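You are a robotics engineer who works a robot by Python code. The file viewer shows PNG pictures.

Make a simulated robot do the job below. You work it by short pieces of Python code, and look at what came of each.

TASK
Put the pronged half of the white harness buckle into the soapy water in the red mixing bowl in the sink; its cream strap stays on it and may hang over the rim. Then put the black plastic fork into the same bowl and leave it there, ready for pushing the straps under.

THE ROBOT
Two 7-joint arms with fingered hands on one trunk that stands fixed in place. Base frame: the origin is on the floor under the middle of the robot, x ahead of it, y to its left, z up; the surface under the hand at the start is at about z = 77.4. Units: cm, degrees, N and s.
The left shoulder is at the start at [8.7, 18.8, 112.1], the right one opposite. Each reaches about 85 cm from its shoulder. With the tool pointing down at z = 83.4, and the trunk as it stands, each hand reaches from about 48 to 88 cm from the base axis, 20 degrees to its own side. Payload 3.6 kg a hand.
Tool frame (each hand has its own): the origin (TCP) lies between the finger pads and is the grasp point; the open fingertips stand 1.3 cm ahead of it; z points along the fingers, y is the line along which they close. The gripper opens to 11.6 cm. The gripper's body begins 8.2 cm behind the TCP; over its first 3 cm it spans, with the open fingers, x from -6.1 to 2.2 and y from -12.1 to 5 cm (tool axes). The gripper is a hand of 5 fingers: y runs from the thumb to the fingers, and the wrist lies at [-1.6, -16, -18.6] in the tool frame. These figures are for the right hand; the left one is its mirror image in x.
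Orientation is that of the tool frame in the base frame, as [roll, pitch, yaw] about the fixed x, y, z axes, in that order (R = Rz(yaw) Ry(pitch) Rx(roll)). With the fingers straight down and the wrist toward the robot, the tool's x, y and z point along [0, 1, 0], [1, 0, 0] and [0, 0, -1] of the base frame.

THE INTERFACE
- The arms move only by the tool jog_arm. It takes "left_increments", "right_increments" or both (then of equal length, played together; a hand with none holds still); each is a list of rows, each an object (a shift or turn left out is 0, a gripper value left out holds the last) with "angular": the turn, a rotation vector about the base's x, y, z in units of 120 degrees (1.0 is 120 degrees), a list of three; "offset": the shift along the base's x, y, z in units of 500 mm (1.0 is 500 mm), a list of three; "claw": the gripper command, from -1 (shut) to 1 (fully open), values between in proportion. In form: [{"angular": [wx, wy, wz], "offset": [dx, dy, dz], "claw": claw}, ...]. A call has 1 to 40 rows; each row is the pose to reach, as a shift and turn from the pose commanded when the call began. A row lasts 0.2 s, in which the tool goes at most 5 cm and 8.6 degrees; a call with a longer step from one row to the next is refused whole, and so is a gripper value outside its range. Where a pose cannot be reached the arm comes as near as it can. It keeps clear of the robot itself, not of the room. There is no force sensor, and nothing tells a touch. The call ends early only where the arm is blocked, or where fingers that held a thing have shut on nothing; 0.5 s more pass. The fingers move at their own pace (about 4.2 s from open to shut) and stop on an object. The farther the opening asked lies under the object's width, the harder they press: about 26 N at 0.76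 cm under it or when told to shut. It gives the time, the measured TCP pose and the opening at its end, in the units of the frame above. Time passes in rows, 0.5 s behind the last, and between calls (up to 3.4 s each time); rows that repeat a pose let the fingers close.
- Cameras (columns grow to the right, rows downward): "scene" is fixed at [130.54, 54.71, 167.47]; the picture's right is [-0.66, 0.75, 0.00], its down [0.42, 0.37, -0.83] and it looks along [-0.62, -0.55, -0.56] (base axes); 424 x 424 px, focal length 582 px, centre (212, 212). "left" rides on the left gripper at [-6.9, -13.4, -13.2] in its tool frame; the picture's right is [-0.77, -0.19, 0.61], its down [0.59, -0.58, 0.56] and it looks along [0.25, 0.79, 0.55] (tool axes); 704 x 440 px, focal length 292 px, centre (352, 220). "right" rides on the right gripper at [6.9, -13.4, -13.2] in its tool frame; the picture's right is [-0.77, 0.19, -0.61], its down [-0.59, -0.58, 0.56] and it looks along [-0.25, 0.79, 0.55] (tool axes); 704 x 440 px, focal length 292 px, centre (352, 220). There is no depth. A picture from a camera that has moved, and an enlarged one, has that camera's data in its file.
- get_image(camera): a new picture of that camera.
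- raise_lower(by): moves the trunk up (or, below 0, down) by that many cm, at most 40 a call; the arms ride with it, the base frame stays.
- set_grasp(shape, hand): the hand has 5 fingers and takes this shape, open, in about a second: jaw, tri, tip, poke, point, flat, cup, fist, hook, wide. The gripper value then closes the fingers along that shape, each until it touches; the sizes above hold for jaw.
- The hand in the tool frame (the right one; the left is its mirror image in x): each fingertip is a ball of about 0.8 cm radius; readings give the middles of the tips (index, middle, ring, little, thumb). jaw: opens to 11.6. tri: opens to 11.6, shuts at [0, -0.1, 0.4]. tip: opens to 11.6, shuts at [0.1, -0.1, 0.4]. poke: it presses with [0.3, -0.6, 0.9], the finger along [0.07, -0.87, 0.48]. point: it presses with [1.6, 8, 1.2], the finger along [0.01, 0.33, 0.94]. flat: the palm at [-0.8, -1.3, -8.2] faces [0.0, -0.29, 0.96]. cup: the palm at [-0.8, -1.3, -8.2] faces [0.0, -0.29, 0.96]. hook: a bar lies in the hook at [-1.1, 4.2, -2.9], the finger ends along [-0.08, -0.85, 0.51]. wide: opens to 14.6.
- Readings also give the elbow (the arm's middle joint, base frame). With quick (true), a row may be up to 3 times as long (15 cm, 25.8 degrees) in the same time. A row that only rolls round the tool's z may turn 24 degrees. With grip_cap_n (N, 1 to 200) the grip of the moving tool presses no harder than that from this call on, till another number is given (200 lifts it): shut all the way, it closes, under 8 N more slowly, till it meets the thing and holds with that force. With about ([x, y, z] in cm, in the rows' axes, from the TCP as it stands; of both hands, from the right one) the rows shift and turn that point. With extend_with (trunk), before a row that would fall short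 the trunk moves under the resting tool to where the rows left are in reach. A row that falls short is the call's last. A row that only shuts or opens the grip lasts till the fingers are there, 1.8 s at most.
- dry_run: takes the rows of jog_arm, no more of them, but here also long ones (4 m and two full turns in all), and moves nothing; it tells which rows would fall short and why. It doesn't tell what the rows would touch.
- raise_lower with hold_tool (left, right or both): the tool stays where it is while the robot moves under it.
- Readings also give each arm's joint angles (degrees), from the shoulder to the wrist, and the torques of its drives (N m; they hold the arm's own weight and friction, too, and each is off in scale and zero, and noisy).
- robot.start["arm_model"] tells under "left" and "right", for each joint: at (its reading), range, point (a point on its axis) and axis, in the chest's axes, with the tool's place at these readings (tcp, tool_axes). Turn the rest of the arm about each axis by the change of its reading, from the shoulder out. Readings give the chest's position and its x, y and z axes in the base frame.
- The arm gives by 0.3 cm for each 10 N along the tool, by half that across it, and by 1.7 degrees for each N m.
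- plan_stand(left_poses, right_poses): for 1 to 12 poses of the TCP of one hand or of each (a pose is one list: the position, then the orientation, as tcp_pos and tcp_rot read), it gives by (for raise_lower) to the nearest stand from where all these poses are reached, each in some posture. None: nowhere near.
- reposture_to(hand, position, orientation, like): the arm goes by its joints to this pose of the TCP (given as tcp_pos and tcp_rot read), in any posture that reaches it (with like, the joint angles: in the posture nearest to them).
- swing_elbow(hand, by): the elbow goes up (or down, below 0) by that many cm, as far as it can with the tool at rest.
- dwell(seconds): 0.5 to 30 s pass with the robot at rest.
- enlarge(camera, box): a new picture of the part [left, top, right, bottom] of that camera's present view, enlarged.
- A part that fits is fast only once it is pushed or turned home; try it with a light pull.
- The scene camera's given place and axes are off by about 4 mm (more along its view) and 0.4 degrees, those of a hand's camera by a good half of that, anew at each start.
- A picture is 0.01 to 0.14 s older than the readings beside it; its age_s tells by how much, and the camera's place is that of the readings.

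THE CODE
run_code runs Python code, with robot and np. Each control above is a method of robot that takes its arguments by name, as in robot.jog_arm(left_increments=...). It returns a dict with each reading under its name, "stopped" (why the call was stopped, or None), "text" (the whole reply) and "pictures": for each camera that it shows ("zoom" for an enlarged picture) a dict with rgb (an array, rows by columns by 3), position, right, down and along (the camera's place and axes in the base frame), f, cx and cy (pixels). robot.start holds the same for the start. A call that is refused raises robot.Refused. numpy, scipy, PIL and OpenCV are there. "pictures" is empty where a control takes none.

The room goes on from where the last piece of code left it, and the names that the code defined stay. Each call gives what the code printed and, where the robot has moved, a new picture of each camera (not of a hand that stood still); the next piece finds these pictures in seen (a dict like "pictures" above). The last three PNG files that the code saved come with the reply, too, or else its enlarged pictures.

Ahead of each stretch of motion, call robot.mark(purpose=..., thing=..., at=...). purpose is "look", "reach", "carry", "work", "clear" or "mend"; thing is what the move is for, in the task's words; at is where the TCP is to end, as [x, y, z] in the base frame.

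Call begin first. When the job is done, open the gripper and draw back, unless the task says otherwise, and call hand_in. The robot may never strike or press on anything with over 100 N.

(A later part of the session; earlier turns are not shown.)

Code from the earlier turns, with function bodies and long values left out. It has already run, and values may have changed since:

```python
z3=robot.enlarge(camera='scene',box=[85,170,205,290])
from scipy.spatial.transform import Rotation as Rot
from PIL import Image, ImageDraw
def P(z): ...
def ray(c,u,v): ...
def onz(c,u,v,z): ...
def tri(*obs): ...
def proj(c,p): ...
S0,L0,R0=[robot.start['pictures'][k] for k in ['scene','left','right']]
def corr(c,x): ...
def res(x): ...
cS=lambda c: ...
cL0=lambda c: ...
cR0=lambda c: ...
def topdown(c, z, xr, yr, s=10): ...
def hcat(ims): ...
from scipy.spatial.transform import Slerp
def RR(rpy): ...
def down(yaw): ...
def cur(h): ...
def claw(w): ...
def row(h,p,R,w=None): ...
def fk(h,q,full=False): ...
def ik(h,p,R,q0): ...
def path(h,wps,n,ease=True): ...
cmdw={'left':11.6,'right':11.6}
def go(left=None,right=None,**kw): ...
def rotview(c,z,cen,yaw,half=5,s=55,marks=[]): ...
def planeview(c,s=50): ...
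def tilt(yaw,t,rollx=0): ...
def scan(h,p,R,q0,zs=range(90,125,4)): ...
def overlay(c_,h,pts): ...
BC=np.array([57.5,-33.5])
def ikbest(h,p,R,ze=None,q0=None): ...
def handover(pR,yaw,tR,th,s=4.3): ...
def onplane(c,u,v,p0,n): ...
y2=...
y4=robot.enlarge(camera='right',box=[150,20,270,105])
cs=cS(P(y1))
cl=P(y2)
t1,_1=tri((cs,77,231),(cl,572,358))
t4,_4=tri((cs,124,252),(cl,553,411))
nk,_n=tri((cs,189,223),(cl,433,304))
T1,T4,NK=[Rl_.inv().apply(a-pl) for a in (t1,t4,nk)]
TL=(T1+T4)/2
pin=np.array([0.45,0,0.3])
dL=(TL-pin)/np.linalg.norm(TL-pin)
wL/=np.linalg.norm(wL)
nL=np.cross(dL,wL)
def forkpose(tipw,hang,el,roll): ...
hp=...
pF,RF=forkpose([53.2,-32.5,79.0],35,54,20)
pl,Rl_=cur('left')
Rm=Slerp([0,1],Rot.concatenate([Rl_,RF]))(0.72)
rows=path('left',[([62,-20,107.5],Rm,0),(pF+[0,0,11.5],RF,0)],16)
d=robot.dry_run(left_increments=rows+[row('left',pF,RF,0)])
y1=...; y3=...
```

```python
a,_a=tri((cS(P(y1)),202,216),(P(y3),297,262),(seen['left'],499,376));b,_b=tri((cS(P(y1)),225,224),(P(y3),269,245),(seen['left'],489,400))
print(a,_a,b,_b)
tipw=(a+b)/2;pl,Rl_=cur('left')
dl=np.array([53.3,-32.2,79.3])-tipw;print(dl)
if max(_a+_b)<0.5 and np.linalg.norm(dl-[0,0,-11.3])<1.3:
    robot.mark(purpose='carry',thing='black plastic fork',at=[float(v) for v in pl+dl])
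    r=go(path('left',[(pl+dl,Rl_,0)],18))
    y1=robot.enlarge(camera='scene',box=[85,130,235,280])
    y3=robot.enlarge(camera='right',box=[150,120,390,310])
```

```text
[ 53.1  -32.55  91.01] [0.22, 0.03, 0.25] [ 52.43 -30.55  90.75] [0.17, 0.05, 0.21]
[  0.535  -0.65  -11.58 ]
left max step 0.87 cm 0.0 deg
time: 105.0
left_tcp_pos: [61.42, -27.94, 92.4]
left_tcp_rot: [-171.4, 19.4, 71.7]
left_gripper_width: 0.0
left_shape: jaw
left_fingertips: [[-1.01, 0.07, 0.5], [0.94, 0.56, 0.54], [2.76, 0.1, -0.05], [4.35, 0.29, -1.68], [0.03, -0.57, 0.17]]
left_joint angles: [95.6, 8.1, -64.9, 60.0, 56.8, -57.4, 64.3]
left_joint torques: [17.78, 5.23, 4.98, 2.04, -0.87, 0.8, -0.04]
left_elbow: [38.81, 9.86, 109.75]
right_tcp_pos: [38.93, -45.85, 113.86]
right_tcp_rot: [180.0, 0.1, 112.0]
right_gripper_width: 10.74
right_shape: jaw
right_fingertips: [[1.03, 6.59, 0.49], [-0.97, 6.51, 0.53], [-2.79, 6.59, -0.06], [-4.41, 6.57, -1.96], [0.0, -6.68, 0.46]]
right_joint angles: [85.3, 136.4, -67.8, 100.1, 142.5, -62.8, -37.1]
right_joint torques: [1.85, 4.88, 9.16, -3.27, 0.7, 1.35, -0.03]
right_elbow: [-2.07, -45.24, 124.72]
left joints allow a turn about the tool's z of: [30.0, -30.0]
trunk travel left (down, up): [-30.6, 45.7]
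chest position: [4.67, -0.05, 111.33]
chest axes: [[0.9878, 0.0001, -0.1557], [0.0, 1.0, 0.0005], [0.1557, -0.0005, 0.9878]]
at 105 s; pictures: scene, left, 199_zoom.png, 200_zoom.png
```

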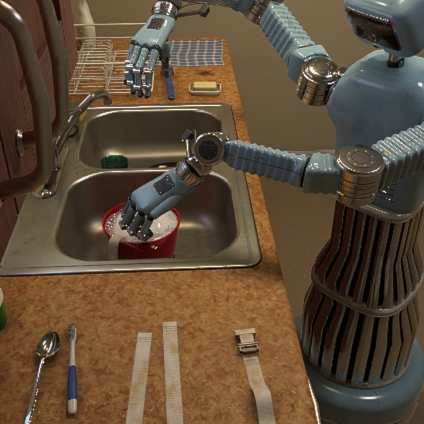

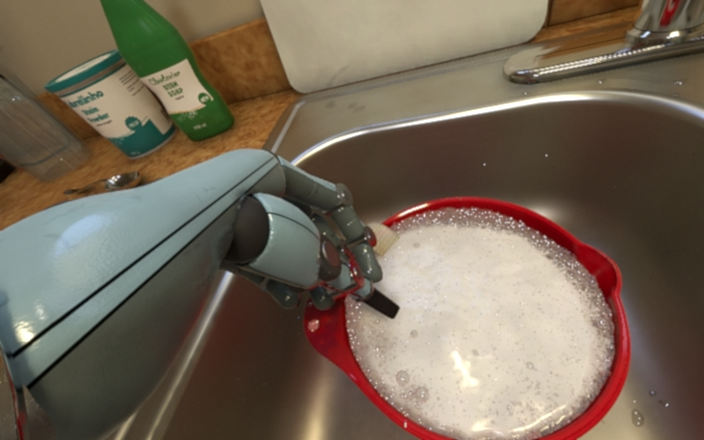

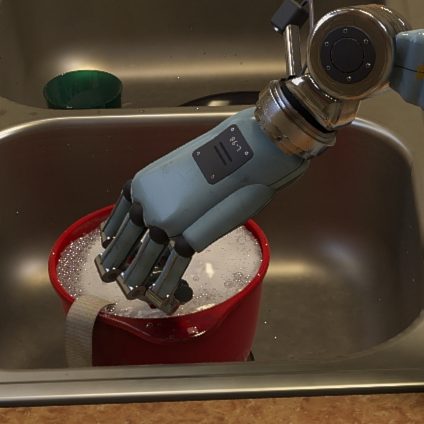

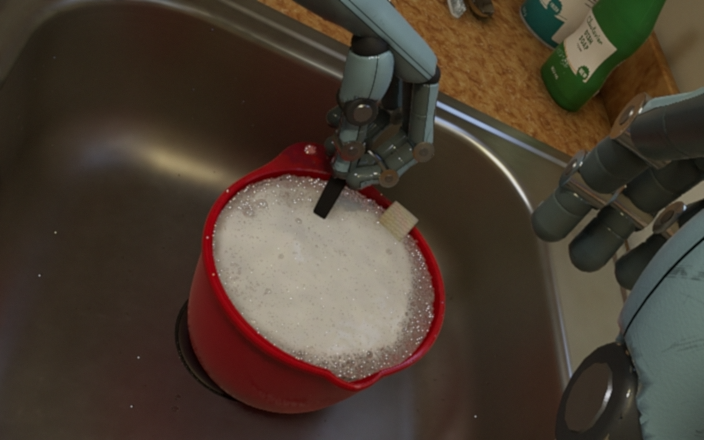

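```python
pl,Rl_=cur('left')
robot.mark(purpose='clear',thing='black plastic fork',at=[float(v) for v in pl+[0,0,0.8]])
rows=[{'claw':claw(2.2)}]+[row('left',pl+[0,0,0.2*k],Rl_,2.2+0.65*k) for k in (1,2,3,4)]
r=go(rows)
y1=robot.enlarge(camera='scene',box=[85,130,235,280])
y3=robot.enlarge(camera='right',box=[180,140,360,290])
```

```text
time: 108.1
left_tcp_pos: [61.5, -27.85, 93.2]
left_tcp_rot: [-171.4, 19.3, 71.7]
left_gripper_width: 4.83
left_shape: jaw
left_fingertips: [[-0.88, 3.11, 0.52], [0.93, 3.24, 0.45], [2.8, 3.22, -0.03], [4.37, 3.45, -1.69], [0.0, -3.22, 0.45]]
left_joint angles: [96.3, 8.3, -64.3, 60.0, 57.3, -58.1, 64.0]
left_joint torques: [18.57, 4.43, 5.16, 1.91, -0.83, 0.83, -0.09]
left_elbow: [39.05, 9.93, 110.22]
right_tcp_pos: [38.93, -45.86, 113.85]
right_tcp_rot: [180.0, 0.1, 112.0]
right_gripper_width: 10.74
right_shape: jaw
right_fingertips: [[1.03, 6.59, 0.49], [-0.97, 6.51, 0.53], [-2.79, 6.59, -0.06], [-4.41, 6.57, -1.96], [0.0, -6.68, 0.46]]
right_joint angles: [85.3, 136.4, -67.8, 100.1, 142.5, -62.8, -37.1]
right_joint torques: [1.57, 4.94, 9.13, -3.18, 0.7, 1.3, -0.07]
right_elbow: [-2.07, -45.24, 124.72]
left joints allow a turn about the tool's z of: [30.0, -30.0]
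trunk travel left (down, up): [-30.6, 45.7]
chest position: [4.67, -0.06, 111.33]
chest axes: [[0.9878, 0.0001, -0.1557], [0.0, 1.0, 0.0006], [0.1557, -0.0006, 0.9878]]
at 108 s; pictures: scene, left, 203_zoom.png, 204_zoom.png
```

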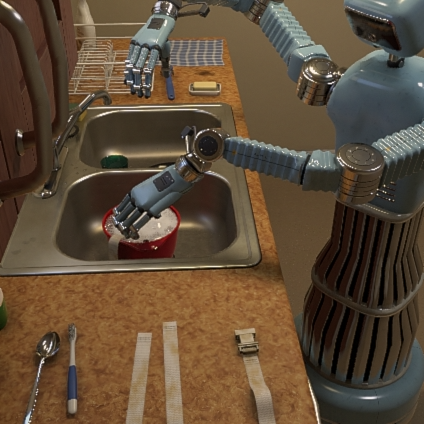

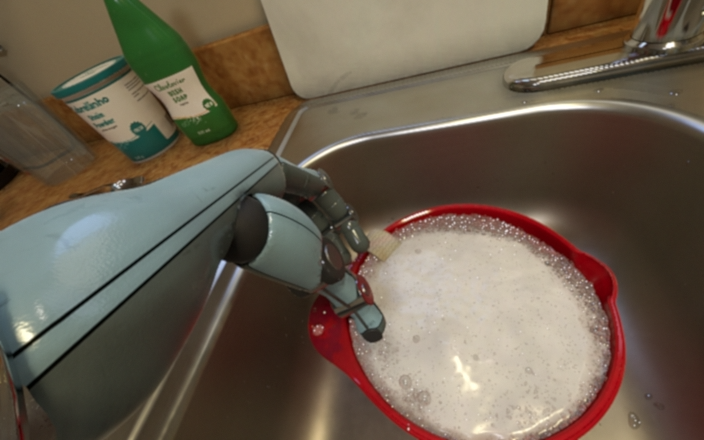

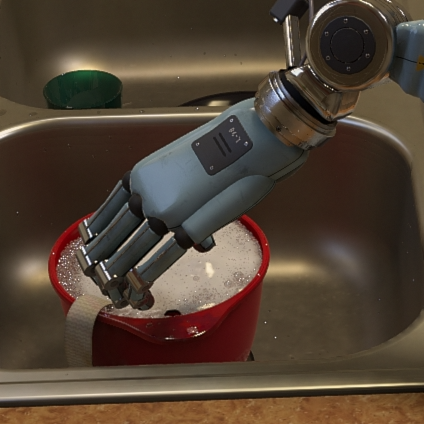

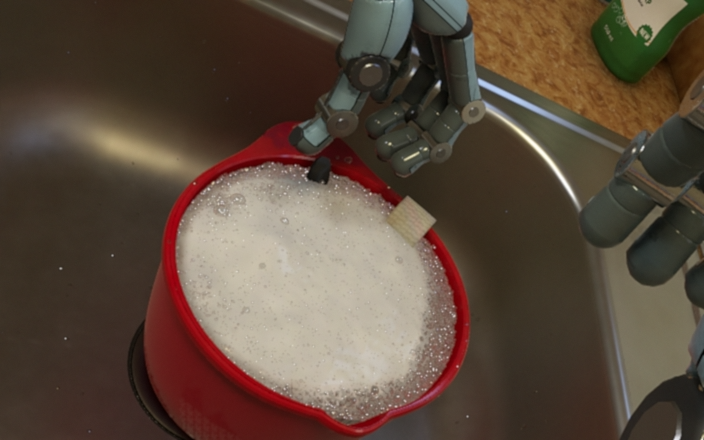

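```python
pl,Rl_=cur('left')
rows=path('left',[(pl+[-0.3,1.5,7],Rl_,6.0),([57,12,109],down(70),11.6)],16)
d=robot.dry_run(left_increments=rows);print(d['text'])
if 'every row' in d['text']:
    robot.mark(purpose='clear',thing='black plastic fork',at=[57,12,109])
    r=go(rows)
    y1=robot.enlarge(camera='scene',box=[85,170,205,290])
    y3=robot.enlarge(camera='right',box=[180,160,340,300])
    S1=robot.get_image(camera='scene')['pictures']['scene']
    hcat([Image.fromarray(S0['rgb'].astype(np.uint8)),Image.fromarray(S1['rgb'].astype(np.uint8))]).resize((1484,742),Image.BICUBIC).save('a.png')
    hcat([Image.fromarray(P(z3)['rgb'].astype(np.uint8)),Image.fromarray(P(y1)['rgb'].astype(np.uint8))]).save('b.png')
    Image.fromarray(P(y3)['rgb'].astype(np.uint8)).save('c.png')
```

```text
left max step 4.35 cm 2.6 deg
every row is in reach
left fingertips at the last pose, as now bent (base frame): [[59.6, 10.0, 108.5], [60.3, 11.7, 108.5], [60.9, 13.4, 109.0], [61.8, 14.8, 110.7], [53.9, 13.0, 108.5]]
time: 114.1
left_tcp_pos: [57.04, 12.05, 108.9]
left_tcp_rot: [-180.0, 0.5, 69.5]
left_gripper_width: 11.6
left_shape: jaw
left_fingertips: [[-0.87, 6.53, 0.52], [1.0, 6.57, 0.58], [2.79, 6.69, 0.07], [4.43, 6.58, -1.97], [-0.03, -6.75, 0.35]]
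left_joint angles: [86.8, 75.2, -46.8, 115.8, 75.5, -71.7, 44.5]
left_joint torques: [14.18, 4.53, 5.87, -3.24, -1.07, 0.75, 0.03]
left_elbow: [28.5, 42.63, 118.12]
right_tcp_pos: [38.93, -45.84, 113.86]
right_tcp_rot: [180.0, 0.1, 112.0]
right_gripper_width: 10.74
right_shape: jaw
right_fingertips: [[1.03, 6.59, 0.49], [-0.97, 6.51, 0.53], [-2.79, 6.59, -0.06], [-4.41, 6.57, -1.96], [0.0, -6.68, 0.46]]
right_joint angles: [85.2, 136.4, -68.1, 100.2, 142.4, -62.5, -37.2]
right_joint torques: [1.33, 5.48, 8.98, -2.82, 0.68, 1.32, -0.04]
right_elbow: [-2.16, -45.29, 124.96]
left joints allow a turn about the tool's z of: [90.0, -120.0]
trunk travel left (down, up): [-30.6, 45.7]
chest position: [4.57, 0.06, 111.46]
chest axes: [[0.9881, 0.0, -0.1541], [0.0, 1.0, 0.0003], [0.1541, -0.0003, 0.9881]]
at 114 s; pictures: scene, left, a.png, b.png, c.png
```

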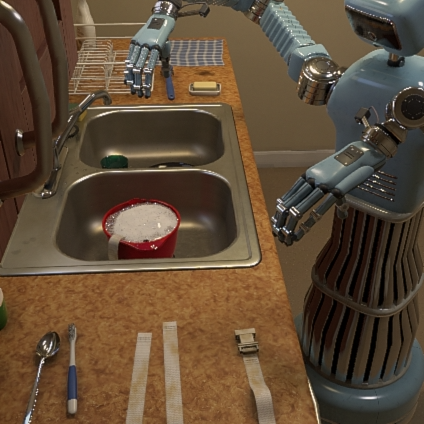

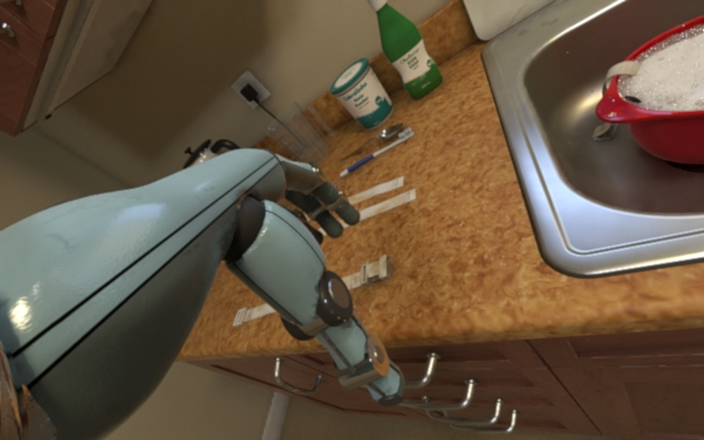

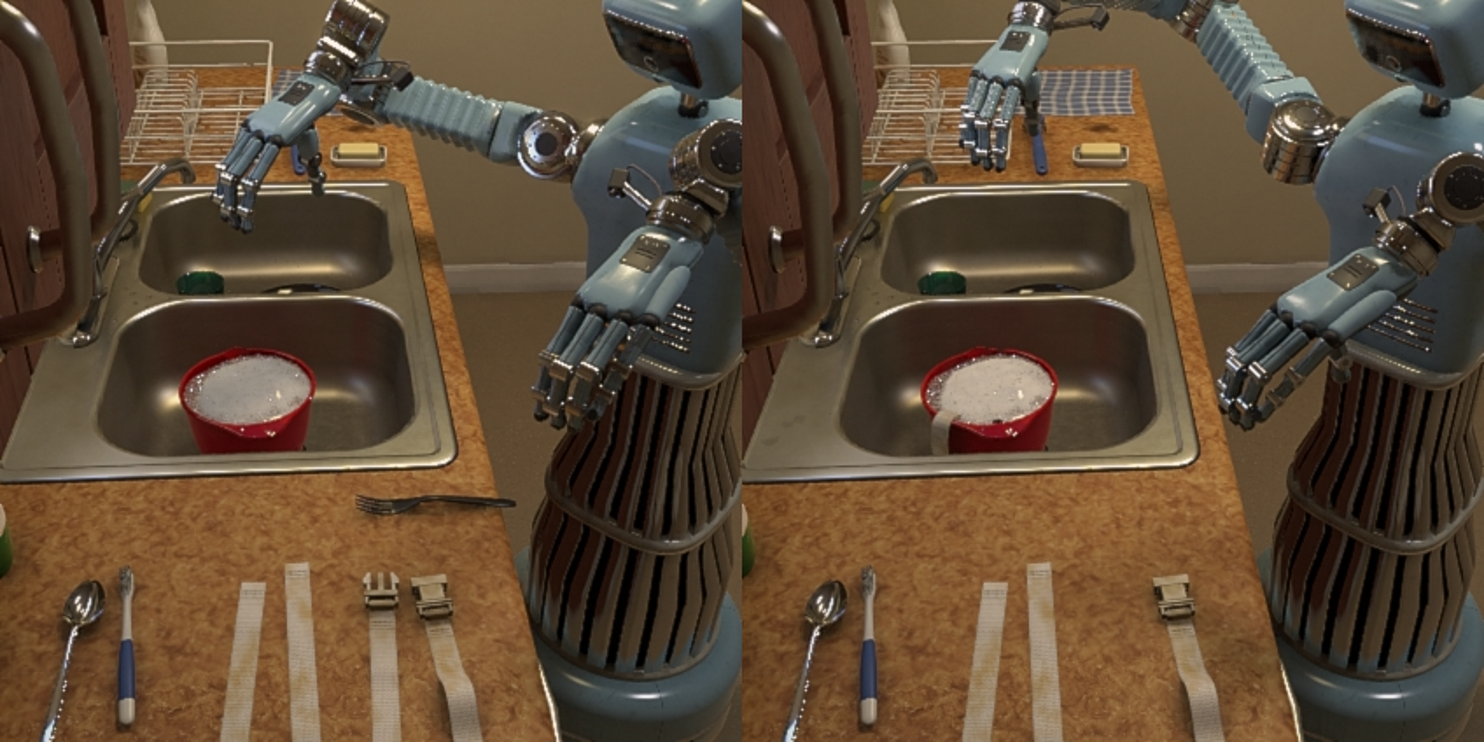

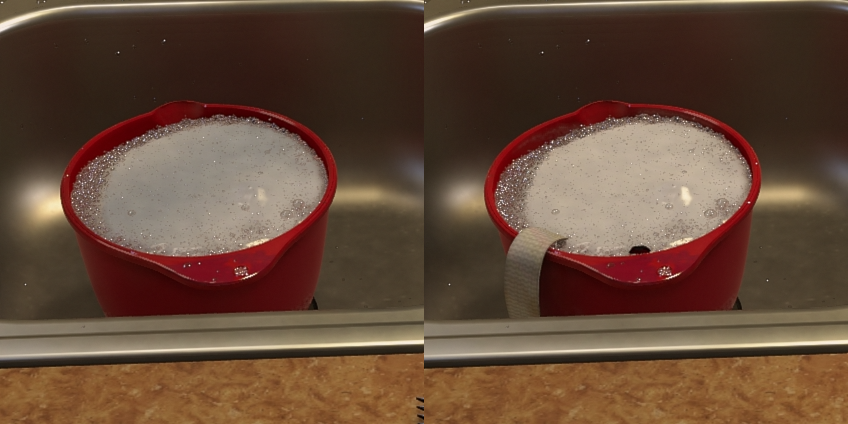

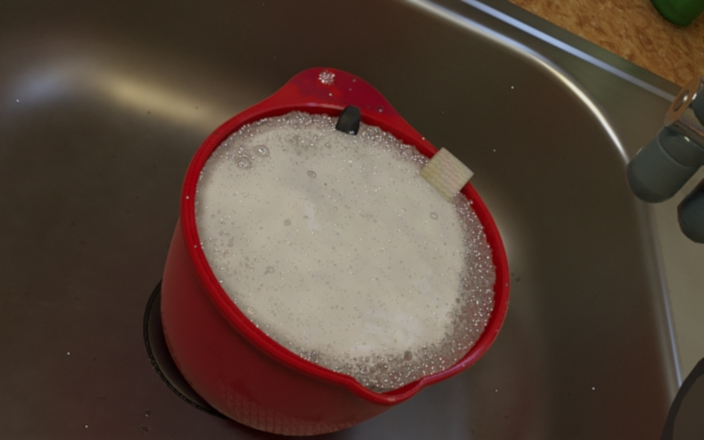

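Request:
hand_in()

```text
Handed in.
```

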